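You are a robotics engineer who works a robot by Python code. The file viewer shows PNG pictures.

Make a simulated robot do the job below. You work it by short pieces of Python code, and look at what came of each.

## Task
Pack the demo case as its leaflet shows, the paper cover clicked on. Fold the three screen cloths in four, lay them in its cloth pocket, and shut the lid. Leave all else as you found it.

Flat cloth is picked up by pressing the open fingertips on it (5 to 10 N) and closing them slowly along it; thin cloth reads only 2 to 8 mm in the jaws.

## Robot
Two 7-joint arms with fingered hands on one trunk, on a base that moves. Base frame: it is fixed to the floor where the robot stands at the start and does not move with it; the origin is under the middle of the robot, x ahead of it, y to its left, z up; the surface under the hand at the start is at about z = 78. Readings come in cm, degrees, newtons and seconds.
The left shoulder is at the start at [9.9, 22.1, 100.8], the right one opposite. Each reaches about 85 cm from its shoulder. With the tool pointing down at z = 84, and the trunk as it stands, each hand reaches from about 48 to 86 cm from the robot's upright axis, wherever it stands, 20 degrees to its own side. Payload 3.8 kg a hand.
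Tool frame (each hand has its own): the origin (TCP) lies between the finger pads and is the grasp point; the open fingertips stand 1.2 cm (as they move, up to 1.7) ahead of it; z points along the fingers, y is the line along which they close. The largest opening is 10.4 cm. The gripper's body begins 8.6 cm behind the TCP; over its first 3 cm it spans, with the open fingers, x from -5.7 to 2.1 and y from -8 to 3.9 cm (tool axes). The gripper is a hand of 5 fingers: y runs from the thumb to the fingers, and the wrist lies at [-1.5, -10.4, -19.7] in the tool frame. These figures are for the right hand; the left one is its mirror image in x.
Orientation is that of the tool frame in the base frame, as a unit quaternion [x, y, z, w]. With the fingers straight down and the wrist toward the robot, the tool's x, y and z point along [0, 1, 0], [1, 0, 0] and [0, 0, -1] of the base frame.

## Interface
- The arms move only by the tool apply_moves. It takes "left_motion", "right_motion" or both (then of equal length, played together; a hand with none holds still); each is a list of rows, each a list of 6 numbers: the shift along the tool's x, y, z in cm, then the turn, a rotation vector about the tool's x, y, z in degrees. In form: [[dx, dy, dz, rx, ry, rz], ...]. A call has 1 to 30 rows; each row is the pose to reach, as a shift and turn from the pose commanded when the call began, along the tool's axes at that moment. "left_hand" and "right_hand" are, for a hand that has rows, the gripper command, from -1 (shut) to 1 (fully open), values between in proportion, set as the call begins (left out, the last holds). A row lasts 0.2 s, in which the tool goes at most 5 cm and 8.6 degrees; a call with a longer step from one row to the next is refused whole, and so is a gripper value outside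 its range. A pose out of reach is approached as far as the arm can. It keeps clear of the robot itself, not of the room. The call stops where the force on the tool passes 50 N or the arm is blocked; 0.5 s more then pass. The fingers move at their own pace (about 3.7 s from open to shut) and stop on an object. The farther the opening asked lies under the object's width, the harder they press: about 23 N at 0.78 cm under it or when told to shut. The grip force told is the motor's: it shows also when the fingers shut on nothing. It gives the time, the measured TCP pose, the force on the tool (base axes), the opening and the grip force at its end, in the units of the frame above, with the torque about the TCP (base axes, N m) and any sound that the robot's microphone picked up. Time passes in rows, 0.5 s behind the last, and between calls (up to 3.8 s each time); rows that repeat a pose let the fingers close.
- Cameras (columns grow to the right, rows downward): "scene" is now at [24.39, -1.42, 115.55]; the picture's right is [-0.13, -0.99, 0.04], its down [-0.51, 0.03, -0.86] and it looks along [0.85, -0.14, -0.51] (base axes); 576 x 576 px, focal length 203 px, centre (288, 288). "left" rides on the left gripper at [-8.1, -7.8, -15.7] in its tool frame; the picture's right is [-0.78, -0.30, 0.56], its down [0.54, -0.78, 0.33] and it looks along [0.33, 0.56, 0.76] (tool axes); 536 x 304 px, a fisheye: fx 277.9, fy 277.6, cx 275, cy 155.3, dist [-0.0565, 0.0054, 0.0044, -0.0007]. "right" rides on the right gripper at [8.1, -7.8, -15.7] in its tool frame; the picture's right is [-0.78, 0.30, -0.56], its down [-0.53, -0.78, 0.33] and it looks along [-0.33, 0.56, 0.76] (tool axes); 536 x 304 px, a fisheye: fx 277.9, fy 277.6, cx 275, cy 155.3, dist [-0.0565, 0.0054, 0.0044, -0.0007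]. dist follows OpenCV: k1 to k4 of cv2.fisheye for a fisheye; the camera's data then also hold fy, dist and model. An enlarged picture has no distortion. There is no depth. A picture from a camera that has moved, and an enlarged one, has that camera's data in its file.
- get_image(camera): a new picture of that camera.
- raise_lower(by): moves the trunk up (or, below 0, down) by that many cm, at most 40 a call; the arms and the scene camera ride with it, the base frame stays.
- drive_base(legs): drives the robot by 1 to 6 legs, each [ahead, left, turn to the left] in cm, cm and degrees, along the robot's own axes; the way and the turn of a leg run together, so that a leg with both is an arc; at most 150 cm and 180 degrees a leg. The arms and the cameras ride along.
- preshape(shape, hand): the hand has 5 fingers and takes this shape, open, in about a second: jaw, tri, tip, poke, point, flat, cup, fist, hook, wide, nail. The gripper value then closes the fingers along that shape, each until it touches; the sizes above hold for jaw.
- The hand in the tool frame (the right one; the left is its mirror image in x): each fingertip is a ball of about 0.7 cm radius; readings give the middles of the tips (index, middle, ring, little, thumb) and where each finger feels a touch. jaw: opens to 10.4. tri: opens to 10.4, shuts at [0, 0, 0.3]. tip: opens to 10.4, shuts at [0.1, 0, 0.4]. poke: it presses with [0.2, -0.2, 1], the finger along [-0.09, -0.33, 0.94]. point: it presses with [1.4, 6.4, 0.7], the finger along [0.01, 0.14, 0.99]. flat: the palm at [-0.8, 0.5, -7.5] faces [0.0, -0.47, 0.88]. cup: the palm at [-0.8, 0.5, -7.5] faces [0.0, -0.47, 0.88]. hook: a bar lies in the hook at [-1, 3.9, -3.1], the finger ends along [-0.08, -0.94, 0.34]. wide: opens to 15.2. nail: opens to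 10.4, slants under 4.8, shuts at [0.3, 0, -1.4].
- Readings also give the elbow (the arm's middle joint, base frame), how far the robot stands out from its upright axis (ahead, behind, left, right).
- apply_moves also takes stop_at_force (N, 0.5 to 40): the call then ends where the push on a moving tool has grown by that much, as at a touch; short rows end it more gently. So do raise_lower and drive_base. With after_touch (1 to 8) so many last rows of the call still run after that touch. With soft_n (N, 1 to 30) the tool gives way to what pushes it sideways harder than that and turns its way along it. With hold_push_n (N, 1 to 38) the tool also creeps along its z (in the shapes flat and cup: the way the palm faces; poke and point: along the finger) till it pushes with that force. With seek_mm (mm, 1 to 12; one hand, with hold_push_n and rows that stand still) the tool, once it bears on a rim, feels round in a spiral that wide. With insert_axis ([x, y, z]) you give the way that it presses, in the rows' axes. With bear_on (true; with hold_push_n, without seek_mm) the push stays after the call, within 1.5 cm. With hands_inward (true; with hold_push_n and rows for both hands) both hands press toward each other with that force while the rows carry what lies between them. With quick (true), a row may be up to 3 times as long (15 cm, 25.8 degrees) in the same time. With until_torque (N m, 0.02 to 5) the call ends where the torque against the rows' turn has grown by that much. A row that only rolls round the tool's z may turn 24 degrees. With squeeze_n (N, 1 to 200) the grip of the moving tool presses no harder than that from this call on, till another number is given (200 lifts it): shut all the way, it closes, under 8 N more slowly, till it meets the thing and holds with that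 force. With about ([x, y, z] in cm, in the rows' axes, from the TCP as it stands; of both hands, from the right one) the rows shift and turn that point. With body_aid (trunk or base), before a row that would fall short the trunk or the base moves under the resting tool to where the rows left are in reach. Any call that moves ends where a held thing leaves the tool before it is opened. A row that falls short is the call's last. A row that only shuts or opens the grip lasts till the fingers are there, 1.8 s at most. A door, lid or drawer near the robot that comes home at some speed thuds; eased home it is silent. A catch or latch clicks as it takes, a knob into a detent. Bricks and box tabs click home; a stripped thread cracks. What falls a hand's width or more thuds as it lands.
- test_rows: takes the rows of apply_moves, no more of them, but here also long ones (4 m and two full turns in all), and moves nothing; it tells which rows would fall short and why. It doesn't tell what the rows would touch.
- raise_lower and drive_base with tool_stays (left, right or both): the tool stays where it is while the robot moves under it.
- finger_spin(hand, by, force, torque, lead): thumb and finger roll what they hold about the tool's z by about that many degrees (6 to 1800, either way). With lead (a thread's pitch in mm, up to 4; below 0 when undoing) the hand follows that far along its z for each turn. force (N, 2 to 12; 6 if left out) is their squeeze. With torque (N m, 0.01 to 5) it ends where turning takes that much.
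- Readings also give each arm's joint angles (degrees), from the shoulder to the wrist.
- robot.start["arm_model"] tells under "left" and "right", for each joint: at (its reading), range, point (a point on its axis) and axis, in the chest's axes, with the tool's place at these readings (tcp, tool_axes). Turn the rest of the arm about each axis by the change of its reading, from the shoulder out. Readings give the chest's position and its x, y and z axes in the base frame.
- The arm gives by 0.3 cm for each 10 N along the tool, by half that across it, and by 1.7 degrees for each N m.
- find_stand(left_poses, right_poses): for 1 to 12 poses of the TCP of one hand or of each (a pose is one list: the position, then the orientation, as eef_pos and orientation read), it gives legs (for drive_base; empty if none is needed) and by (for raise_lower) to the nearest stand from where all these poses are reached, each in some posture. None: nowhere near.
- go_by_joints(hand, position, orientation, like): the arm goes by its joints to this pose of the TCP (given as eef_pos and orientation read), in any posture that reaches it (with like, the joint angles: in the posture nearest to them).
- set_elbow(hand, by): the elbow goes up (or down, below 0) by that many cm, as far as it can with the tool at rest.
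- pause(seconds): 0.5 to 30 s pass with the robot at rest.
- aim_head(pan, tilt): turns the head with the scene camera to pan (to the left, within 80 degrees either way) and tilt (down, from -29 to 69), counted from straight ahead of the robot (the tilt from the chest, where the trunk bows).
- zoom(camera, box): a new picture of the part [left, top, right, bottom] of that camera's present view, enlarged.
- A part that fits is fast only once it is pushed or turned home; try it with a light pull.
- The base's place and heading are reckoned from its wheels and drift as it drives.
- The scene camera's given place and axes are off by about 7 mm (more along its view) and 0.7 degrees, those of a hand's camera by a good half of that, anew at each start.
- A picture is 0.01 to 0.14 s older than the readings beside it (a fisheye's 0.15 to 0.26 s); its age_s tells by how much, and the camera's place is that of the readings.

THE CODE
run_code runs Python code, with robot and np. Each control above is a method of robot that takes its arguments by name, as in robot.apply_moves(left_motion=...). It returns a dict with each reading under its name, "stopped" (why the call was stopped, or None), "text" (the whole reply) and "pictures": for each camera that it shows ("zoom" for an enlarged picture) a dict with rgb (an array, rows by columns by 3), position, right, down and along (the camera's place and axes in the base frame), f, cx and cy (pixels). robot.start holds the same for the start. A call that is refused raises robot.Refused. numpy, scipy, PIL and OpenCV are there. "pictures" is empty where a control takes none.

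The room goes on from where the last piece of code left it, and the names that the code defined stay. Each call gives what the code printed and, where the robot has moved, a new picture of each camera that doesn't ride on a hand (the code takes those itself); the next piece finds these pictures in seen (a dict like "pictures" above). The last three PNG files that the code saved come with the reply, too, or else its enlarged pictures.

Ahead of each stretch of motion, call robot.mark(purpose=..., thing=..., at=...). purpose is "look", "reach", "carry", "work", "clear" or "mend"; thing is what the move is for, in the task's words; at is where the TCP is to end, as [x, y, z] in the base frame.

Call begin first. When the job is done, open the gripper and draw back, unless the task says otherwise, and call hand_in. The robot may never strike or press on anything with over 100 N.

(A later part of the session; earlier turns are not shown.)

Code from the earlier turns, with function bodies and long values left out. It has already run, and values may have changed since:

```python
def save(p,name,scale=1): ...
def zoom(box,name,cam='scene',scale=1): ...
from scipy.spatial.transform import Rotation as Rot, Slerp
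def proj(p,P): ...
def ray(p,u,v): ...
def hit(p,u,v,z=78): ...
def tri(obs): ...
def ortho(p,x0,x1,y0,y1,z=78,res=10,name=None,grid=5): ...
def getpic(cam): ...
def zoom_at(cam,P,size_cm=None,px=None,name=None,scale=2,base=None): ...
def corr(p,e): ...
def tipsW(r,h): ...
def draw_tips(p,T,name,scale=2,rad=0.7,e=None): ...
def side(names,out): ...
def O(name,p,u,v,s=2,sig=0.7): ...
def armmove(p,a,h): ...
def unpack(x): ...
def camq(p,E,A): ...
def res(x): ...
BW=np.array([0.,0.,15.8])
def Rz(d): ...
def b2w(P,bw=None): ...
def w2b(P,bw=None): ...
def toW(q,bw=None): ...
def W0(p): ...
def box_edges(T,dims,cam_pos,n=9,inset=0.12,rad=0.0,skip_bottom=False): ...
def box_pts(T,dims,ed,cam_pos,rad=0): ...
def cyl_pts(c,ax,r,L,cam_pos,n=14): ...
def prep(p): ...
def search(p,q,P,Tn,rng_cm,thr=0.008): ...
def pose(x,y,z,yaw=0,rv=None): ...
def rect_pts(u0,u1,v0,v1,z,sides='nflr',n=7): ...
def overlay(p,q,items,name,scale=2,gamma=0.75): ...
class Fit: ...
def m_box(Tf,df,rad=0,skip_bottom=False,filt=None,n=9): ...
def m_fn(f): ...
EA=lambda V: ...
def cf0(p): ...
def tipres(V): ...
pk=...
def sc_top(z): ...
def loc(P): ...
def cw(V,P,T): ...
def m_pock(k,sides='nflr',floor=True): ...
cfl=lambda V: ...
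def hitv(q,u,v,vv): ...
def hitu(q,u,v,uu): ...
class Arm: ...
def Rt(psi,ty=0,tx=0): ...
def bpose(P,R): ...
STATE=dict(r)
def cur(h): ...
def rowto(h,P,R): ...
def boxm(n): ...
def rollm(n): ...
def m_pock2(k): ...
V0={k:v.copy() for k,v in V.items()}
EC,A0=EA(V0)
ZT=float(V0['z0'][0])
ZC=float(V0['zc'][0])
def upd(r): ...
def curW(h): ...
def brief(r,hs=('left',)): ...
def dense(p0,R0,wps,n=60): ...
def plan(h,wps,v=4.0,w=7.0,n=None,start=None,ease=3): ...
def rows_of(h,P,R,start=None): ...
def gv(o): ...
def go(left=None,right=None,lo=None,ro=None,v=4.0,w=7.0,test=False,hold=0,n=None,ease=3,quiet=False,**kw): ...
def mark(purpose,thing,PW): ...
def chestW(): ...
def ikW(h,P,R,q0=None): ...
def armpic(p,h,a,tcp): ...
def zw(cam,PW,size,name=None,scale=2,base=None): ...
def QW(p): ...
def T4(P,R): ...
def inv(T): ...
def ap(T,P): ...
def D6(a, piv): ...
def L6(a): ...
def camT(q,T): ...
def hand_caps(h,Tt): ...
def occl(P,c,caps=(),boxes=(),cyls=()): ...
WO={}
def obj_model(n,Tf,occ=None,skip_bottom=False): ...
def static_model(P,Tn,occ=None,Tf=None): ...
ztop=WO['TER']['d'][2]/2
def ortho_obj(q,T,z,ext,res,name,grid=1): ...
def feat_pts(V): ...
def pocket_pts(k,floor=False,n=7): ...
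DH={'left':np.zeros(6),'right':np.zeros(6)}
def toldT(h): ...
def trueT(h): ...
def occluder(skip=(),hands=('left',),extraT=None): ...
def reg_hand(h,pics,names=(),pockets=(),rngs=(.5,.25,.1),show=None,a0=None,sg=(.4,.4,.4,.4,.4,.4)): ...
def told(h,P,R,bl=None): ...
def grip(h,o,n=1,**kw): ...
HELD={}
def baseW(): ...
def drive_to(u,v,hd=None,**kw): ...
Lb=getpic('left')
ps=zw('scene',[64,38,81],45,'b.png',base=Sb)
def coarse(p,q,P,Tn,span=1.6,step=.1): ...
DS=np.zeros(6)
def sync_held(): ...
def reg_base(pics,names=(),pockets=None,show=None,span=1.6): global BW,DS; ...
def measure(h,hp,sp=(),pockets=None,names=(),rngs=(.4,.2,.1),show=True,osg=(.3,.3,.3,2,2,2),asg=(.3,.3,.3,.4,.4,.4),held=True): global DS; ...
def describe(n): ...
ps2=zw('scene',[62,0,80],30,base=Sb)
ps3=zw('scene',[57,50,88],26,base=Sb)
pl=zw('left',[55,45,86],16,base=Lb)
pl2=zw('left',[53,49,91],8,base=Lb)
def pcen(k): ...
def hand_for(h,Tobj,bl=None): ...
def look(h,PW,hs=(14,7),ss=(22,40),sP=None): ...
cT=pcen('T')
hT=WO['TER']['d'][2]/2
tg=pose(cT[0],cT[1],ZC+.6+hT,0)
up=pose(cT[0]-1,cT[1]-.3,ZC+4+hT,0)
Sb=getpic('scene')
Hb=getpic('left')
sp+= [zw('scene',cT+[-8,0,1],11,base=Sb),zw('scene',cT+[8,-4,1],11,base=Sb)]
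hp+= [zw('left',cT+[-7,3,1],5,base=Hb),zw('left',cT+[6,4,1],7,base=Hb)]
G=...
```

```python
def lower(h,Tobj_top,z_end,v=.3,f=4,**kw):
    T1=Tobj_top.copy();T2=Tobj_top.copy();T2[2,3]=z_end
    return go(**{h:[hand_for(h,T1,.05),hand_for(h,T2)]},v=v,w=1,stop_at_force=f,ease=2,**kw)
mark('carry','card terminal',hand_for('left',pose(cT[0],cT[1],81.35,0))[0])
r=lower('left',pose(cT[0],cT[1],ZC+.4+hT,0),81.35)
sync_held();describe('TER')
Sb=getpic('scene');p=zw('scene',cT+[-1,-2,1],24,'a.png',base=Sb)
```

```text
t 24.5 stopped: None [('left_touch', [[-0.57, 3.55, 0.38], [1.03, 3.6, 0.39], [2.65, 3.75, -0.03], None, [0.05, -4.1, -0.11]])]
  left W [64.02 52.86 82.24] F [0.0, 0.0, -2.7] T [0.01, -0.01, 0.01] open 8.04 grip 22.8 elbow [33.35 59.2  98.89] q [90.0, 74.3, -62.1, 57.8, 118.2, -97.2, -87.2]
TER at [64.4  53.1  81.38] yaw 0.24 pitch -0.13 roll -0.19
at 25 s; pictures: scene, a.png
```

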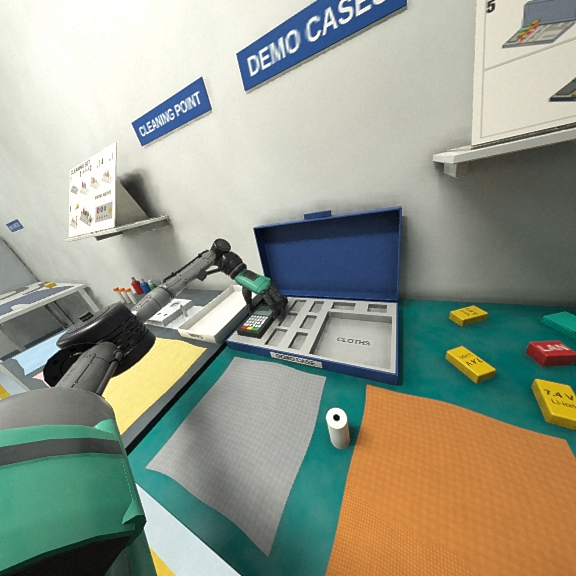

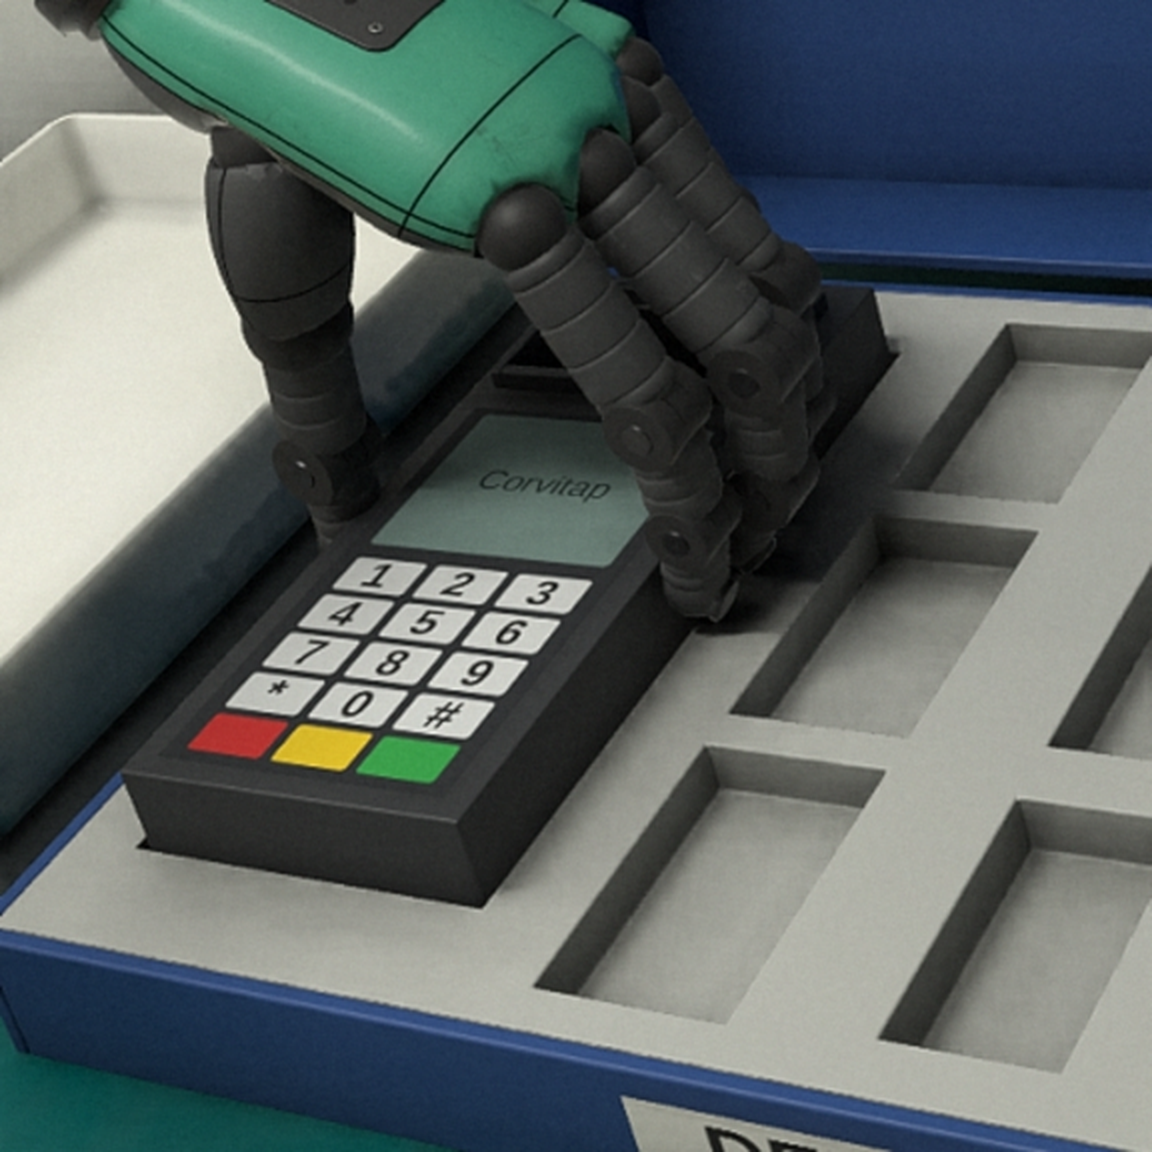

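```python
def rel(h,d,bl=None):
    p,R=curW(h);return (p+np.array(d,float),R) if bl is None else (p+np.array(d,float),R,bl)
mark('clear','card terminal',curW('left')[0]+[-6,-4,9])
r=go(left=[rel('left',[0,0,-.2])],lo=9.3,v=.2,n=3,ease=0,stop_at_force=4)
del HELD['left']
WO['TER']['T']=pose(cT[0],cT[1],ZC-1.74+hT,0)
p,R=curW('left')
r=go(left=[rel('left',[0,0,5],2.5),(p+[-8,-7,10],Rt(-75))],v=3.5)
r=upd(robot.preshape(shape='tip',hand='left'));brief(r);print(r['left_fingertips'])
Sb=getpic('scene');p=zw('scene',curW('left')[0]+[0,3,0],34,'a.png',base=Sb);Lb=getpic('left');save(Lb,'b.png',2)
```

```text
t 26.1 stopped: None []
  left W [63.96 52.89 82.02] F [0.1, -0.2, 0.2] T [0.04, 0.02, 0.01] open 9.5 grip 0.1 elbow [33.35 59.2  98.89] q [89.7, 74.4, -62.1, 57.8, 118.3, -97.0, -87.5]
t 28.0 stopped: None []
  left W [55.85 45.83 91.94] F [0.1, 0.2, -0.1] T [-0.03, 0.02, 0.0] open 9.18 grip 0.0 elbow [ 23.87  63.86 102.69] q [90.7, 96.0, -56.2, 98.5, 123.9, -83.8, -53.3]
t 28.9 stopped: None []
  left W [55.88 45.85 91.95] F [0.1, 0.1, 0.0] T [-0.01, 0.02, 0.0] open 9.28 grip 0.0 elbow [ 23.95  63.84 102.6 ] q [90.7, 96.0, -56.2, 98.3, 124.0, -83.9, -53.4]
[[0.0, 5.83, 0.23], [0.85, -0.25, -4.3], [2.49, -0.69, -5.34], [3.51, -0.9, -5.72], [0.0, -5.95, 0.24]]
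at 30 s; pictures: scene, a.png, b.png
```

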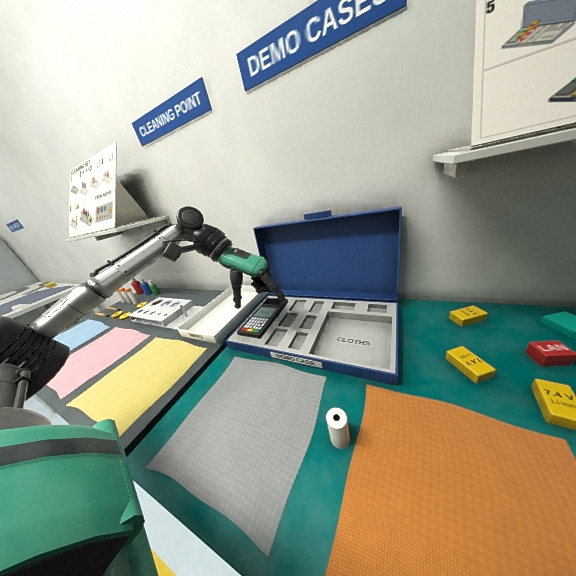

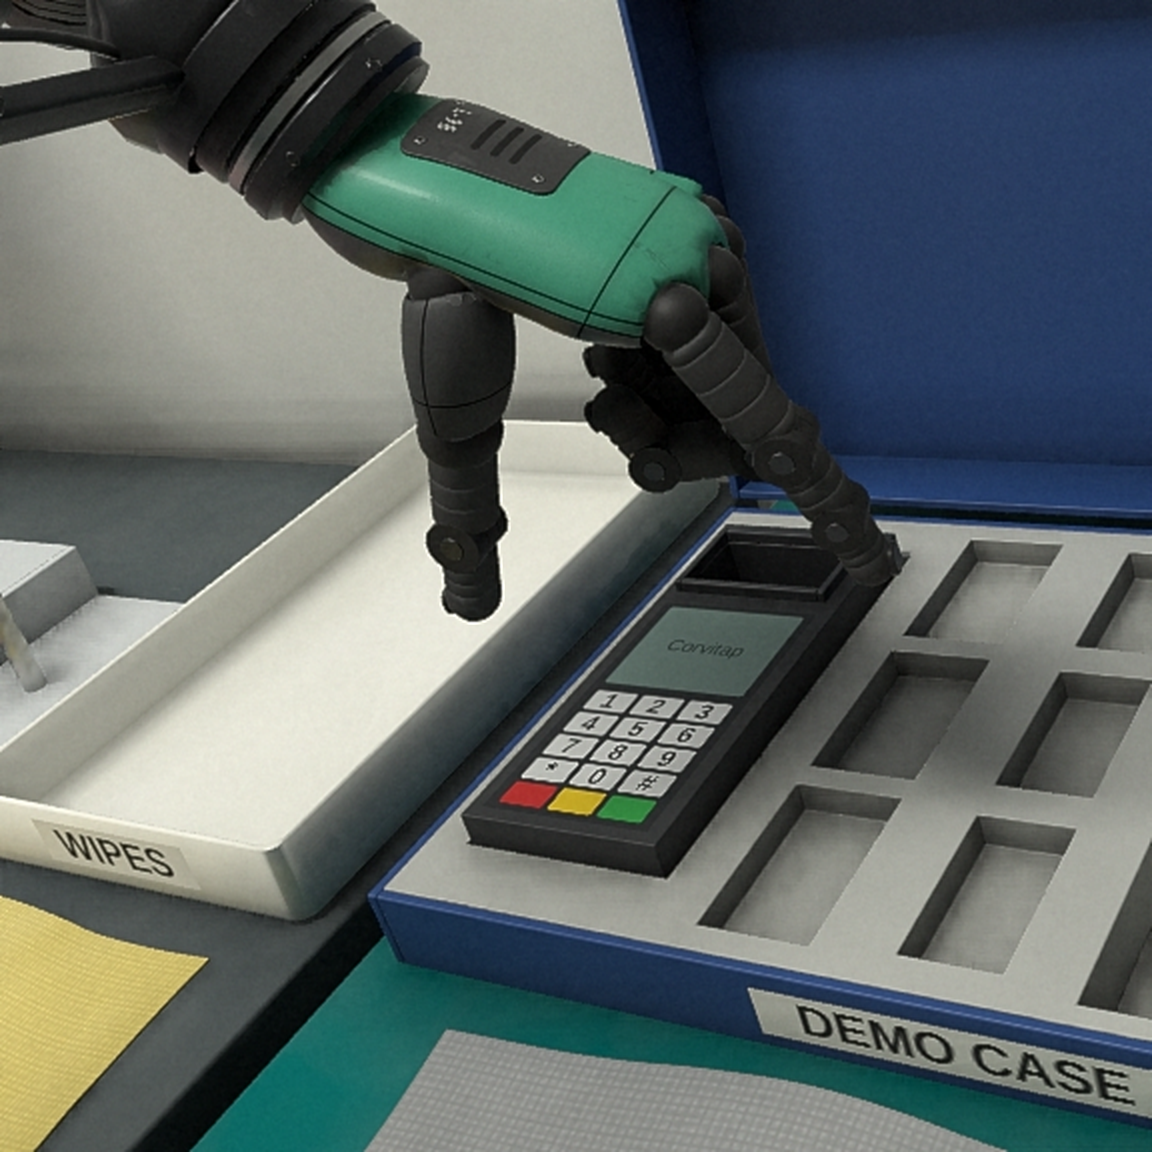

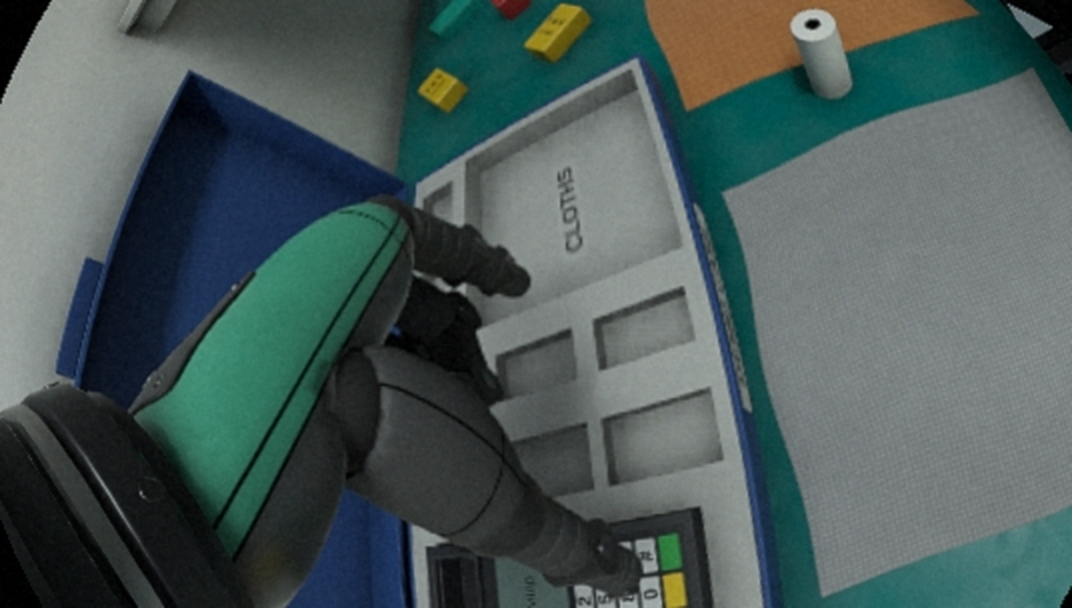

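```python
def sim(h,wps,q=None,start=None,step=3):
    P,R=plan(h,wps,start=start);out=[]
    for i in list(range(step-1,len(P)-1,step))+[len(P)-1]:
        q,e,Pj=ikW(h,P[i],R[i],q);print('  ',P[i].round(1),q.round(0),'err',round(e,2),'elbow',Pj[3].round(0),'wrist',Pj[5].round(0))
    return q
Sb=getpic('scene');ps=zw('scene',cT,24,base=Sb)
def fit_obj(n,pics,sg=(.5,.5,.2,1,1,3),rngs=(.4,.2,.1),show=None,skip_bottom=False,h='left'):
    G=Fit();G.par('d',np.zeros(6),sg);T0=WO[n]['T'].copy();occ=occluder(hands=('left','right'));Tf=lambda V:D6(V['d'],T0[:3,3])@T0
    for p in pics:
        q=QW(p);q=camT(q,D6(DS,q['position'])) if p['cam']=='scene' else camT(q,D6(DH[p['cam']],curW(p['cam'])[0]))
        G.add(p,lambda V,q=q:q,obj_model(n,Tf,occ,skip_bottom),n)
    V=G.run(rngs=rngs,verbose=False);WO[n]['T']=Tf(V);describe(n);print(G.stats)
    if show: G.show(pics[0],show)
    return G
fit_obj('TER',[ps],sg=(.15,.15,.1,.3,.3,.5),skip_bottom=True)
rD=WO['rD']['T'][:3,3];well=ap(WO['TER']['T'],[5.97,0,ztop+.47]);print('well top',well)
for psi in(-20,-40,-60,-80):
    R=Rt(psi,-52);P=np.array([rD[0],rD[1],ZT+3])-.4*R[:,2]
    print(psi);q=sim('left',[(P-5*R[:,2]+[0,0,2],R,3),(P,R)],step=5)
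    sim('left',[(P+[0,0,7],R,5),(well+[-3,-3,7],Rt(0,38),4),(well+[0,0,1],Rt(0,38))],q=q,start=(P,R),step=6)
```

```text
TER at [64.4  53.31 80.7 ] yaw 0.44 pitch -0.01 roll -0.19
[('TER', 104, 115, 0.013)]
well top [70.37 53.36 82.63]
-20
   [50.7 39.7 89.9] [106. 105. -78. 113. 131. -70. -29.] err 0.01 elbow [ 19.  65. 102.] wrist [ 50.  54. 107.]
   [44.3 32.  87.3] [116. 120. -97. 135. 130. -50.   1.] err 0.02 elbow [12. 65. 99.] wrist [ 42.  50. 100.]
   [40.6 25.5 81.3] [ 102.  119. -106.  143.  123.  -25.    6.] err 3.16 elbow [ 12.  65. 101.] wrist [37. 46. 92.]
   [48.2 32.6 88.7] [ 98. 112. -70. 138. 104. -52.  37.] err 0.0 elbow [ 16.  65. 104.] wrist [ 42.  45. 106.]
   [60.3 43.7 89.3] [ 87.  89. -53. 120.  66. -85.  35.] err 0.01 elbow [ 27.  63. 102.] wrist [ 51.  41. 109.]
   [70.4 53.4 83.6] [ 84.  77. -63. 100.  35. -82.  26.] err 0.01 elbow [32. 60. 98.] wrist [ 60.  42. 100.]
-40
   [50.6 38.6 89.6] [100. 100. -73. 109. 134. -74. -31.] err 0.01 elbow [ 22.  64. 102.] wrist [ 52.  53. 107.]
   [43.9 29.4 86.5] [111. 107. -97. 127. 141. -56.  -9.] err 0.02 elbow [ 18.  65. 100.] wrist [47. 48. 98.]
   [40.7 25.5 81.3] [ 103.  106. -103.  134.  140.  -42.  -13.] err 0.0 elbow [ 19.  65. 101.] wrist [43. 45. 92.]
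   [47.7 32.  88.7] [100. 105. -73. 130. 117. -60.  18.] err 0.01 elbow [ 19.  65. 102.] wrist [ 46.  46. 106.]
   [58.9 42.5 89.2] [ 90.  90. -56. 119.  75. -83.  29.] err 0.01 elbow [ 27.  63. 102.] wrist [ 51.  42. 110.]
   [69.8 52.8 84.7] [ 87.  77. -65. 102.  36. -84.  27.] err 0.01 elbow [32. 60. 99.] wrist [ 59.  42. 101.]
   [70.4 53.4 83.6] [ 86.  77. -66. 100.  36. -82.  27.] err 0.01 elbow [32. 60. 99.] wrist [ 60.  42. 100.]
-60
   [50.4 37.2 89.3] [ 88.  94. -62. 105. 135. -80. -33.] err 0.01 elbow [ 25.  64. 102.] wrist [ 55.  51. 106.]
   [42.7 26.5 84.2] [ 78.  92. -71. 118. 148. -63. -21.] err 0.0 elbow [ 26.  63. 101.] wrist [52. 44. 95.]
   [40.8 25.4 81.3] [ 75.  93. -73. 121. 147. -57. -24.] err 0.0 elbow [ 26.  63. 101.] wrist [50. 43. 92.]
   [47.4 31.5 88.6] [ 89.  97. -62. 121. 126. -69.   3.] err 0.01 elbow [ 24.  64. 102.] wrist [ 50.  45. 106.]
   [57.7 41.3 89.2] [ 87.  89. -52. 117.  83. -84.  20.] err 0.01 elbow [ 27.  63. 102.] wrist [ 52.  43. 111.]
   [68.8 51.8 86.8] [ 89.  78. -65. 105.  38. -87.  26.] err 0.01 elbow [32. 60. 99.] wrist [ 58.  41. 103.]
   [70.4 53.4 83.6] [ 86.  77. -66. 100.  36. -82.  27.] err 0.01 elbow [32. 60. 99.] wrist [ 60.  42. 100.]
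-80
   [50.  35.4 89. ] [ 79.  85. -50. 101. 132. -89. -33.] err 0.01 elbow [ 29.  62. 100.] wrist [ 58.  48. 106.]
   [41.6 25.4 82.3] [ 44.  69. -28. 109. 131. -86. -17.] err 0.01 elbow [30. 59. 91.] wrist [56. 39. 93.]
   [40.8 25.3 81.3] [ 35.  64. -19. 111. 126. -89. -15.] err 0.01 elbow [29. 59. 89.] wrist [55. 38. 92.]
   [47.  31.1 88.6] [ 52.  81. -20. 112. 122. -87.  -3.] err 0.01 elbow [29. 62. 98.] wrist [ 55.  43. 106.]
   [56.7 40.2 89.1] [ 75.  85. -38. 113.  89. -88.  10.] err 0.01 elbow [ 29.  62. 101.] wrist [ 53.  43. 111.]
   [66.6 49.6 89.1] [ 90.  79. -61. 109.  44. -92.  24.] err 0.01 elbow [ 32.  60. 100.] wrist [ 56.  40. 107.]
   [70.4 53.4 83.6] [ 86.  77. -66. 100.  36. -82.  27.] err 0.01 elbow [32. 60. 99.] wrist [ 60.  42. 100.]
at 33 s; pictures: 151_zoom.png
```

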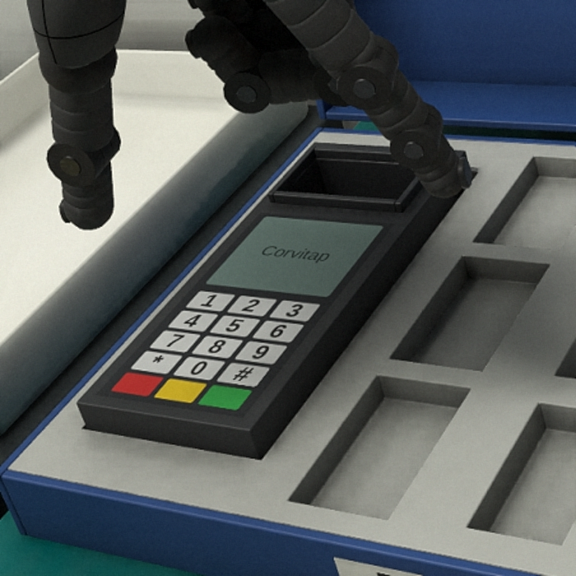

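```python
def roll_grasp(n,psi,phi=52,hgt=3.0):
    R=Rt(psi,-phi);c=WO[n]['T'][:3,3];return np.array([c[0],c[1],ZT+hgt])-.4*R[:,2],R
P,R=roll_grasp('rD',-50);pre=P-4.5*R[:,2]+[0,0,.8]
mark('reach','paper roll',P)
r=go(left=[told('left',pre,R)],lo=5.6,v=3.2,w=6.5);print(r['left_fingertips'])
hp,sp=look('left',WO['rD']['T'][:3,3],hs=(16,8),ss=(16,))
Hb=getpic('left');hp.append(zw('left',[58,24,81],26,base=Hb))
G=measure('left',hp,sp,pockets=['C','L','P'],names=['rD','B1','B2'],rngs=(.5,.25,.1))
```

```text
t 36.0 stopped: None []
  left W [43.52 27.73 84.69] F [-0.1, -0.1, 0.3] T [0.05, -0.02, 0.03] open 5.66 grip 0.0 elbow [ 22.8   64.17 102.28] q [82.6, 99.1, -74.8, 121.7, 148.5, -56.8, -17.6]
[[-0.02, 3.46, 0.4], [0.88, -0.42, -4.72], [2.49, -0.72, -5.52], [3.6, -0.74, -6.14], [-0.01, -3.6, 0.26]]
a [ 0.11 -0.06  0.09 -0.09 -0.72  0.59] +- [0.01 0.02 0.03 0.03 0.07 0.04]
s [-0.02 -0.    0.08 -0.03  0.08  0.06] +- [0.05 0.04 0.06 0.06 0.07 0.08]
[('l:C', 7, 0.052), ('l:rD', 32, 0.017), ('l:B1', 96, 0.057), ('l:B2', 96, 0.06), ('l:rD', 31, 0.025), ('l:C', 22, 0.056), ('l:L', 28, 0.031), ('l:P', 22, 0.028), ('l:rD', 31, 0.026), ('l:B1', 96, 0.086), ('l:B2', 96, 0.109), ('s:rD', 39, 0.009)]
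at 36 s; pictures: scene, a.png, b.png
```

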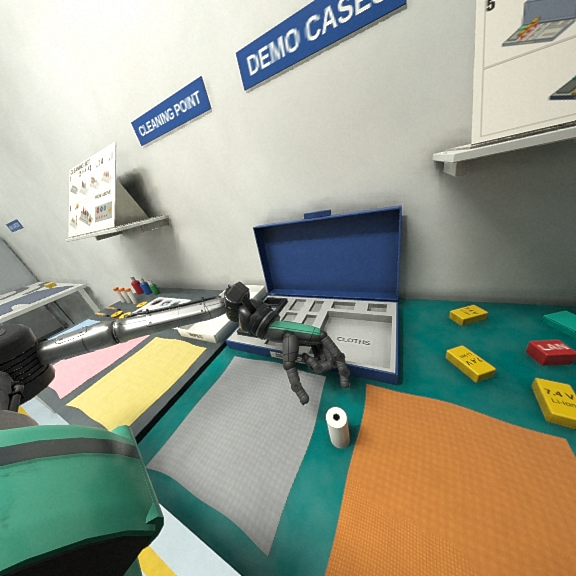

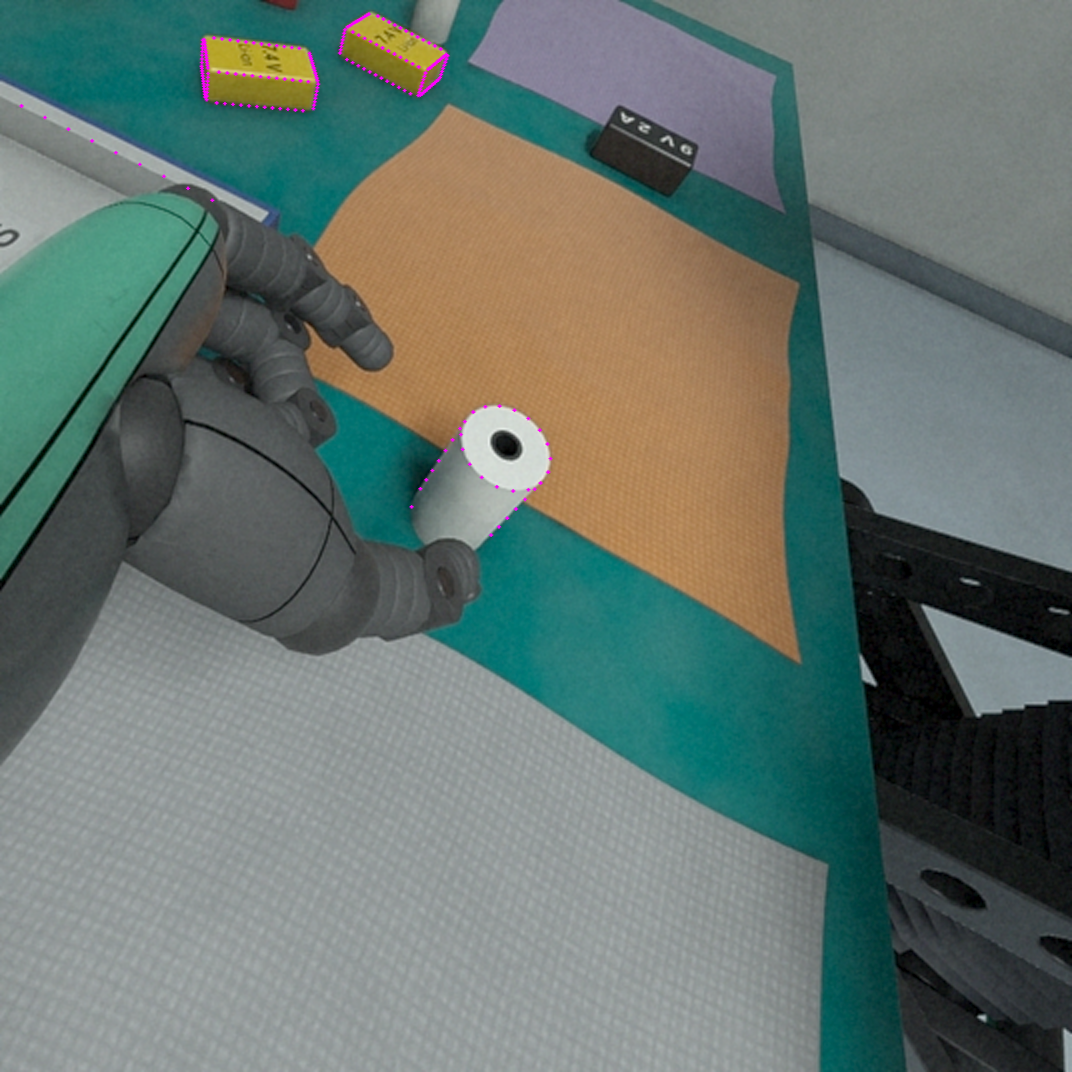

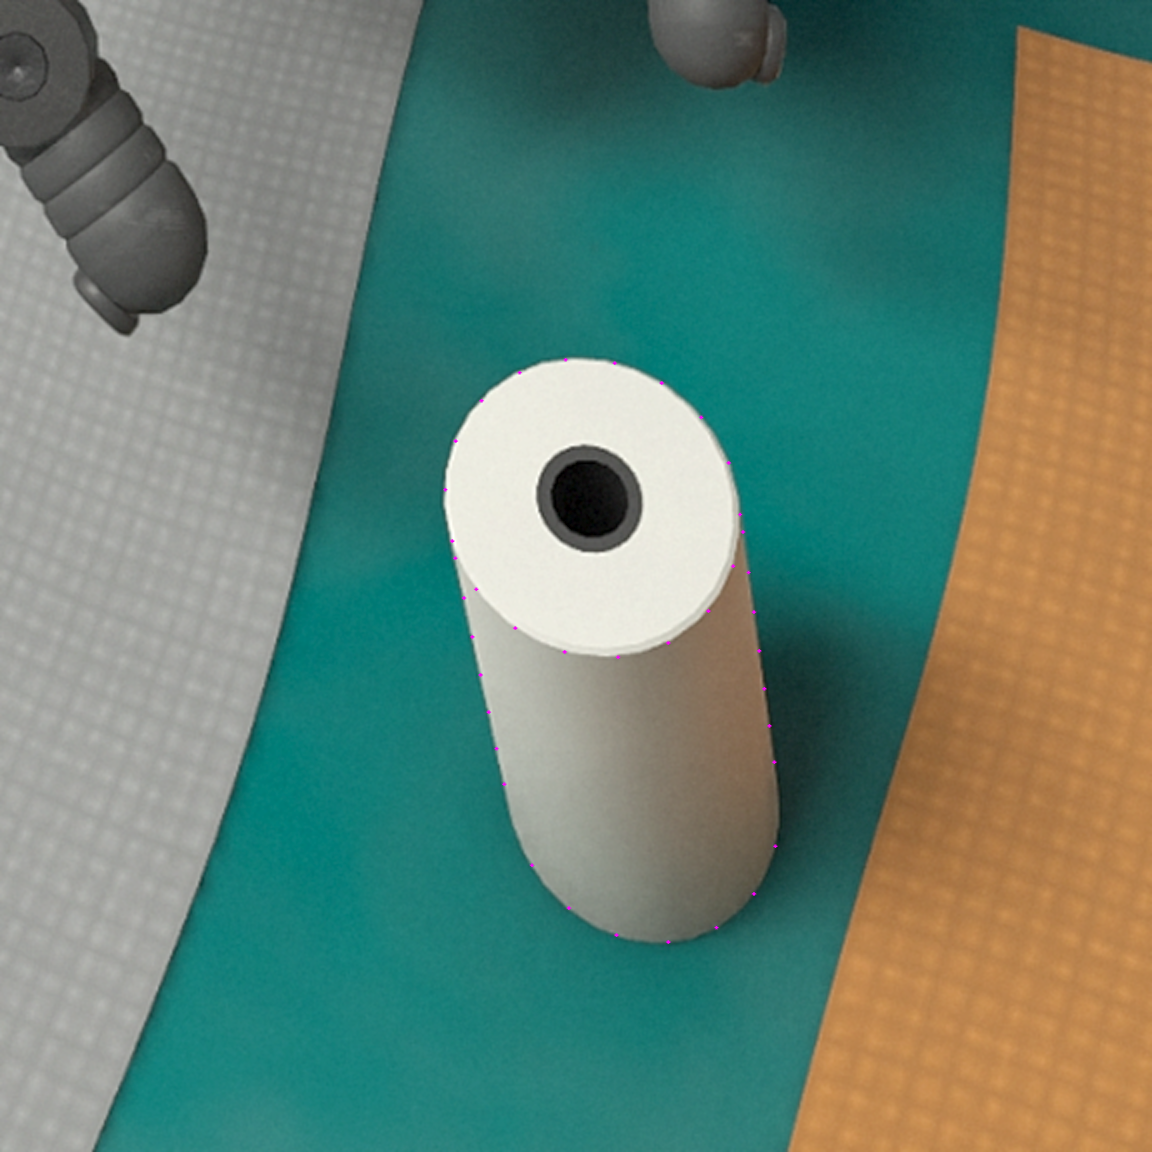

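```python
def tipcheck(h,name='c.png',size=14,idx=(0,4)):
    Tt=trueT(h);tp=ap(Tt,np.array(STATE[h+'_fingertips']));p=zw('scene',tp[list(idx)].mean(0),size);q=QW(p);q=camT(q,D6(DS,q['position']))
    q['rgb']=p['rgb'];draw_tips(q,tp[list(idx)],name,2);return p,q,tp
p,q,tp=tipcheck('left')
```

```text
at 36 s; pictures: c.png
```

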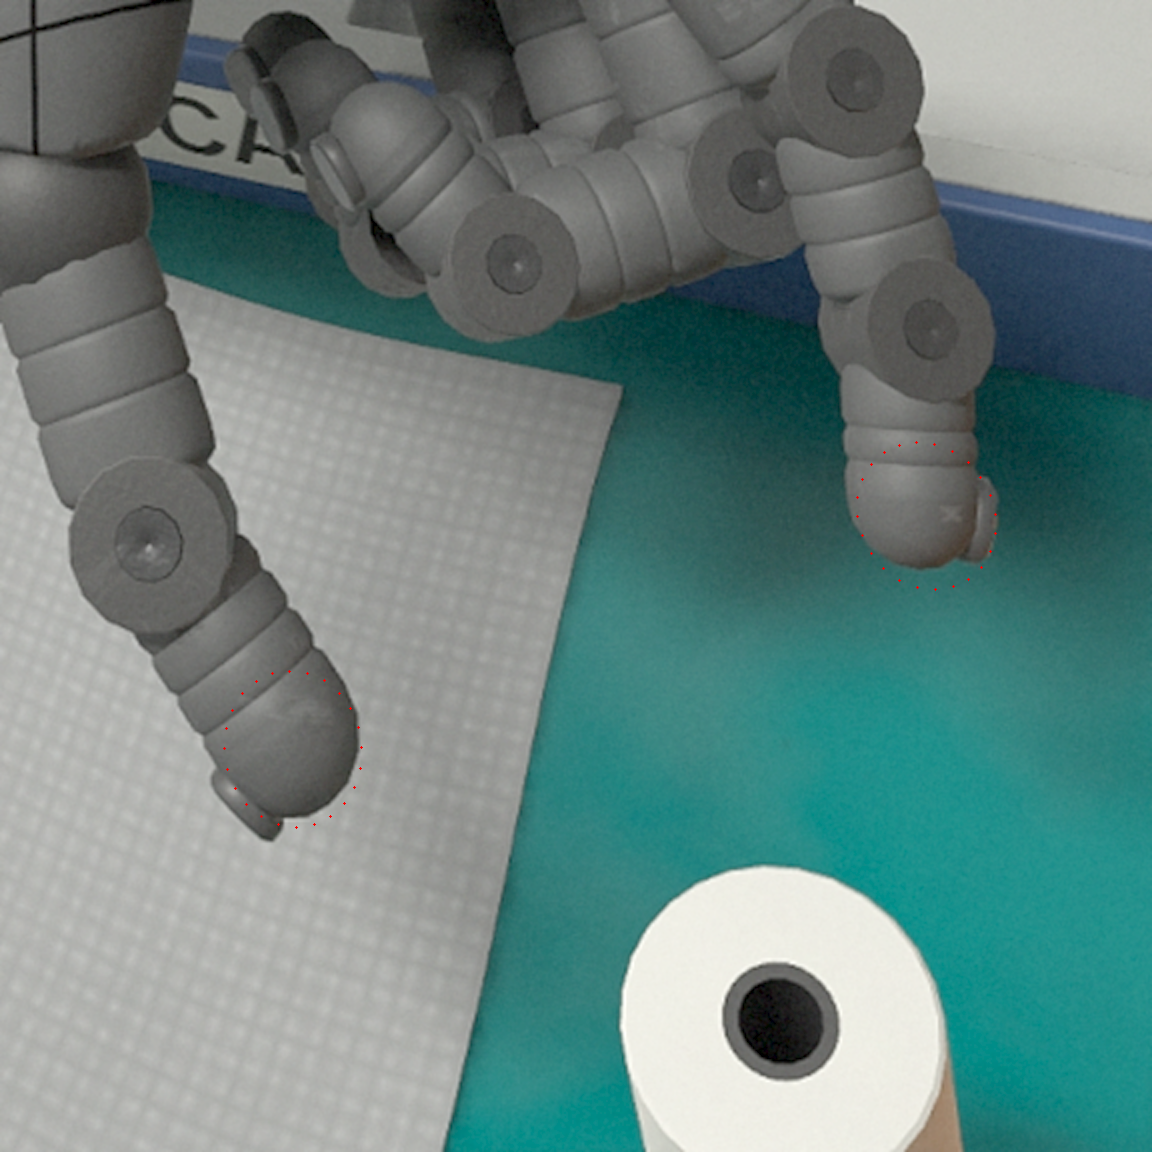

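```python
Acam=np.array([[-0.78,-0.30,0.56],[0.54,-0.78,0.33],[0.33,0.56,0.76]]);dd=np.array([0,.1,.1])
EC['left']=EC['left'].copy();EC['left'][:3]+=Acam@dd;DH['left'][:3]-=curW('left')[1]@dd
P,R=roll_grasp('rD',-50);P=P+.07*R[:,1]
r=go(left=[told('left',P,R)],v=1.5,stop_at_force=6)
r=grip('left',2.0,squeeze_n=9)
HELD['left']=('rD',inv(trueT('left'))@WO['rD']['T'])
hp,sp=look('left',WO['rD']['T'][:3,3],hs=(9,),ss=(14,))
G=measure('left',hp,sp,pockets=[],asg=.05,osg=(.3,.3,.3,.01,5,5))
```

```text
t 38.5 stopped: None []
  left W [40.73 25.24 81.1 ] F [0.1, -0.1, 0.3] T [0.06, 0.01, 0.0] open 5.66 grip 0.1 elbow [ 22.99  64.11 102.11] q [78.9, 98.8, -79.1, 127.1, 148.1, -48.3, -22.1]
t 40.0 stopped: None [('left_mean force', [0.03, -0.01, 0.27]), ('left_touch', [[-0.08, 1.4, 0.41], None, None, None, [-0.06, -1.69, 0.26]]), ('right_mean force', [-0.14, 0.02, -0.15])]
  left W [40.73 25.26 81.11] F [0.2, 0.0, 0.2] T [0.05, 0.01, -0.01] open 2.52 grip 9.2 elbow [ 22.88  64.13 102.1 ] q [78.9, 98.8, -79.1, 127.1, 148.1, -48.3, -22.0]
  tips [[-0.09, 1.79, 0.42], [0.89, -0.22, -5.23], [2.49, -0.74, -6.06], [3.59, -0.81, -6.58], [0.06, -2.1, 0.27]]
a [ 0.14  0.1   0.17 -0.09 -0.71  0.59] +- [0.05 0.05 0.05 0.05 0.05 0.05]
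s [-0.1  -0.07  0.04 -0.07  0.14  0.05] +- [0.06 0.06 0.07 0.07 0.07 0.08]
o [ 0.03 -0.19  0.07  0.   -1.13  0.37] +- [0.05 0.04 0.01 0.01 0.21 0.22]
[('l:rD', 27, 0.008), ('s:rD', 31, 0.005)]
in hand [-0.   -0.01  0.6 ]
rD at [40.5  25.06 80.91] yaw 161.72 pitch 88.82 roll -0.37
at 40 s; pictures: scene, a.png, b.png
```

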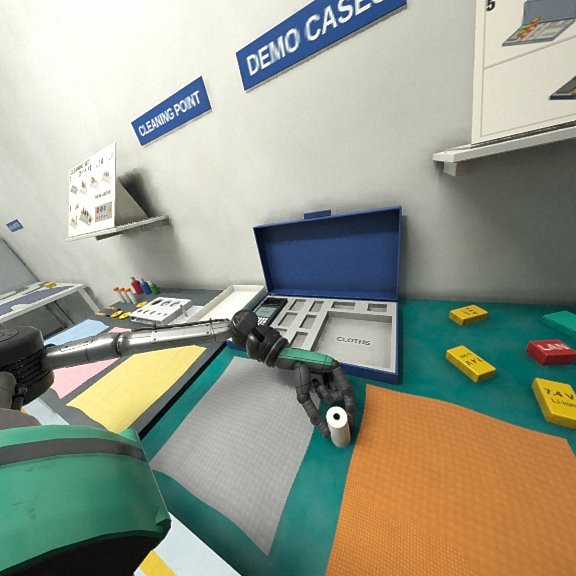

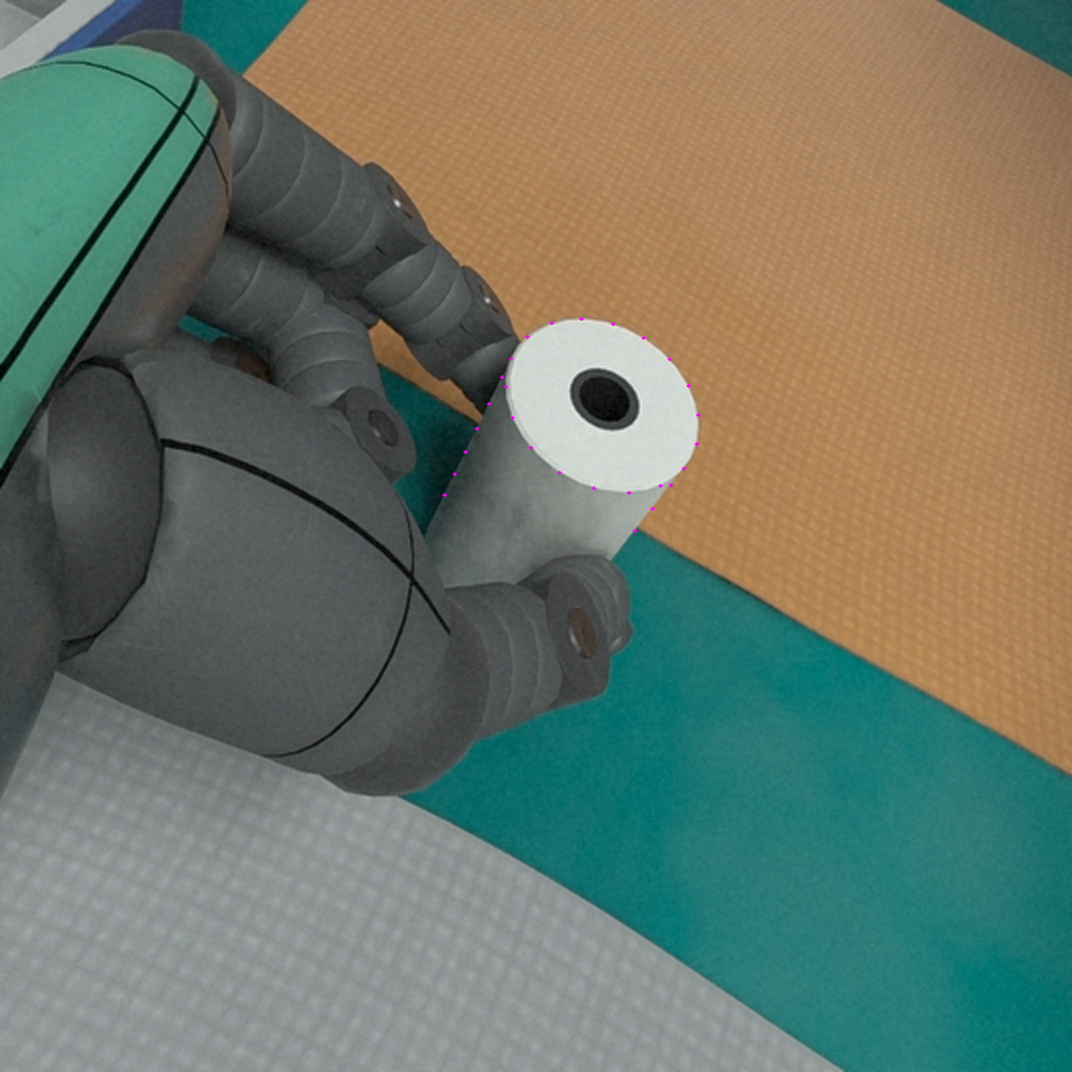

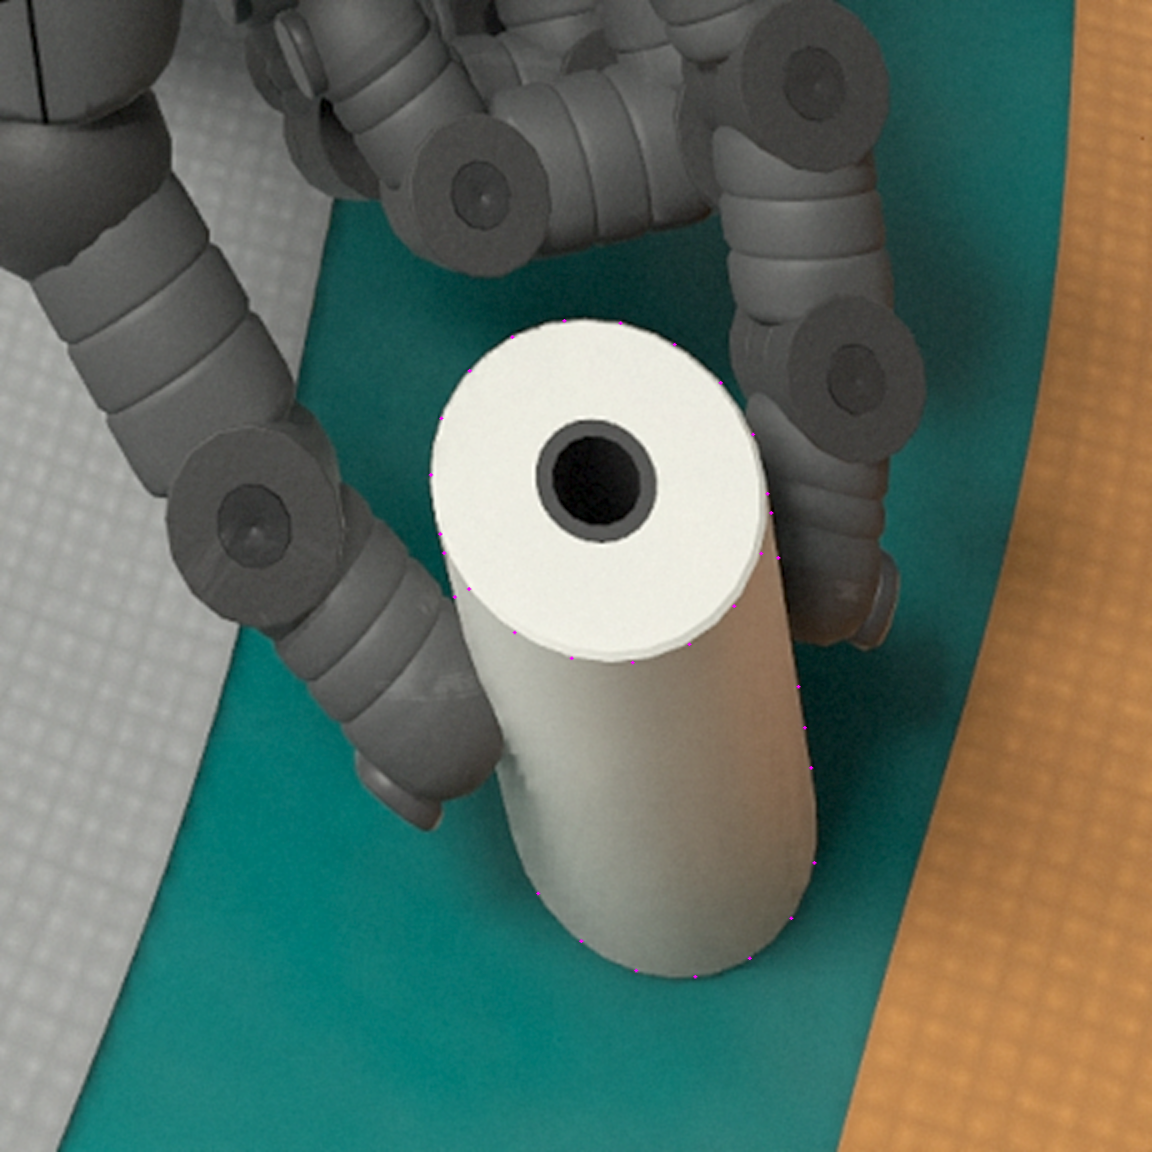

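```python
def roll_T(h,c,axis,Rnom):
    Tio=HELD[h][1];a=Rnom@Tio[:3,0];axis=np.array(axis,float);axis*=np.sign(axis@a)/np.linalg.norm(axis)
    x=np.cross(a,axis);Rr=Rot.from_rotvec(x/max(np.linalg.norm(x),1e-9)*np.arcsin(np.linalg.norm(x))).as_matrix()@Rnom
    return T4(c,Rr@Tio[:3,:3])
WO['TER']['T']=pose(64.40,53.26,80.70,.3)
well=ap(WO['TER']['T'],[5.97,0,ztop+.47]);wax=WO['TER']['T'][:3,1]
Th=roll_T('left',well+[0,0,2.1],wax,Rt(0,38));Tu=Th.copy();Tu[:3,3]+=[-3,-3,5]
wp=[rel('left',[0,0,7],4),hand_for('left',Tu,4),hand_for('left',Th)]
go(left=wp,test=True)
mark('carry','paper roll',wp[-1][0])
r=go(left=wp,v=3.0,w=7)
hp,sp=look('left',well+[0,0,1],hs=(16,8),ss=(12,30))
hp.append(zw('left',[60,48,81],16))
G=measure('left',hp,sp,pockets=['b1','b2','b3','r1','r2','r3'],names=['TER'],osg=(.2,.2,.2,.01,4,4));print(well)
```

```text
19 rows: every row is in reach
left 
t 44.4 stopped: None [('left_touch', [[0.07, 1.34, 0.44], None, None, None, [-0.05, -1.58, 0.31]])]
  left W [70.3  52.76 84.92] F [0.4, 0.2, -0.6] T [0.0, 0.04, 0.02] open 2.5 grip 8.8 elbow [32.63 59.63 98.09] q [82.5, 75.4, -59.1, 99.6, 36.1, -85.1, 24.2]
a [-0.01  0.13  0.34 -1.32 -1.93 -0.88] +- [0.01 0.01 0.01 0.08 0.08 0.05]
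s [-0.02  0.03  0.1  -0.07  0.06  0.  ] +- [0.03 0.03 0.04 0.03 0.04 0.03]
o [ 0.16  0.2   0.   -0.    0.44 -3.38] +- [0.03 0.03 0.01 0.01 0.23 0.32]
[('l:b2', 15, 0.03), ('l:b3', 28, 0.054), ('l:r2', 8, 0.012), ('l:r3', 21, 0.041), ('l:TER', 62, 0.045), ('l:rD', 24, 0.017), ('l:b3', 5, 0.061), ('l:TER', 31, 0.03), ('l:rD', 24, 0.026), ('l:b1', 11, 0.026), ('l:b2', 18, 0.02), ('l:b3', 28, 0.041), ('l:r2', 18, 0.056), ('l:r3', 28, 0.042), ('l:TER', 69, 0.06), ('l:rD', 23, 0.032), ('s:b2', 3, 0.003), ('s:TER', 45, 0.02), ('s:rD', 26, 0.012), ('s:b1', 20, 0.009), ('s:b2', 28, 0.009), ('s:b3', 26, 0.008), ('s:r1', 16, 0.009), ('s:r2', 25, 0.009), ('s:r3', 12, 0.006), ('s:TER', 112, 0.016), ('s:rD', 25, 0.016)]
in hand [-0.05 -0.16  0.41]
rD at [70.13 53.1  84.9 ] yaw -88.38 pitch -0.50 roll 39.10
[70.37 53.29 82.63]
at 44 s; pictures: scene, a.png, b.png
```

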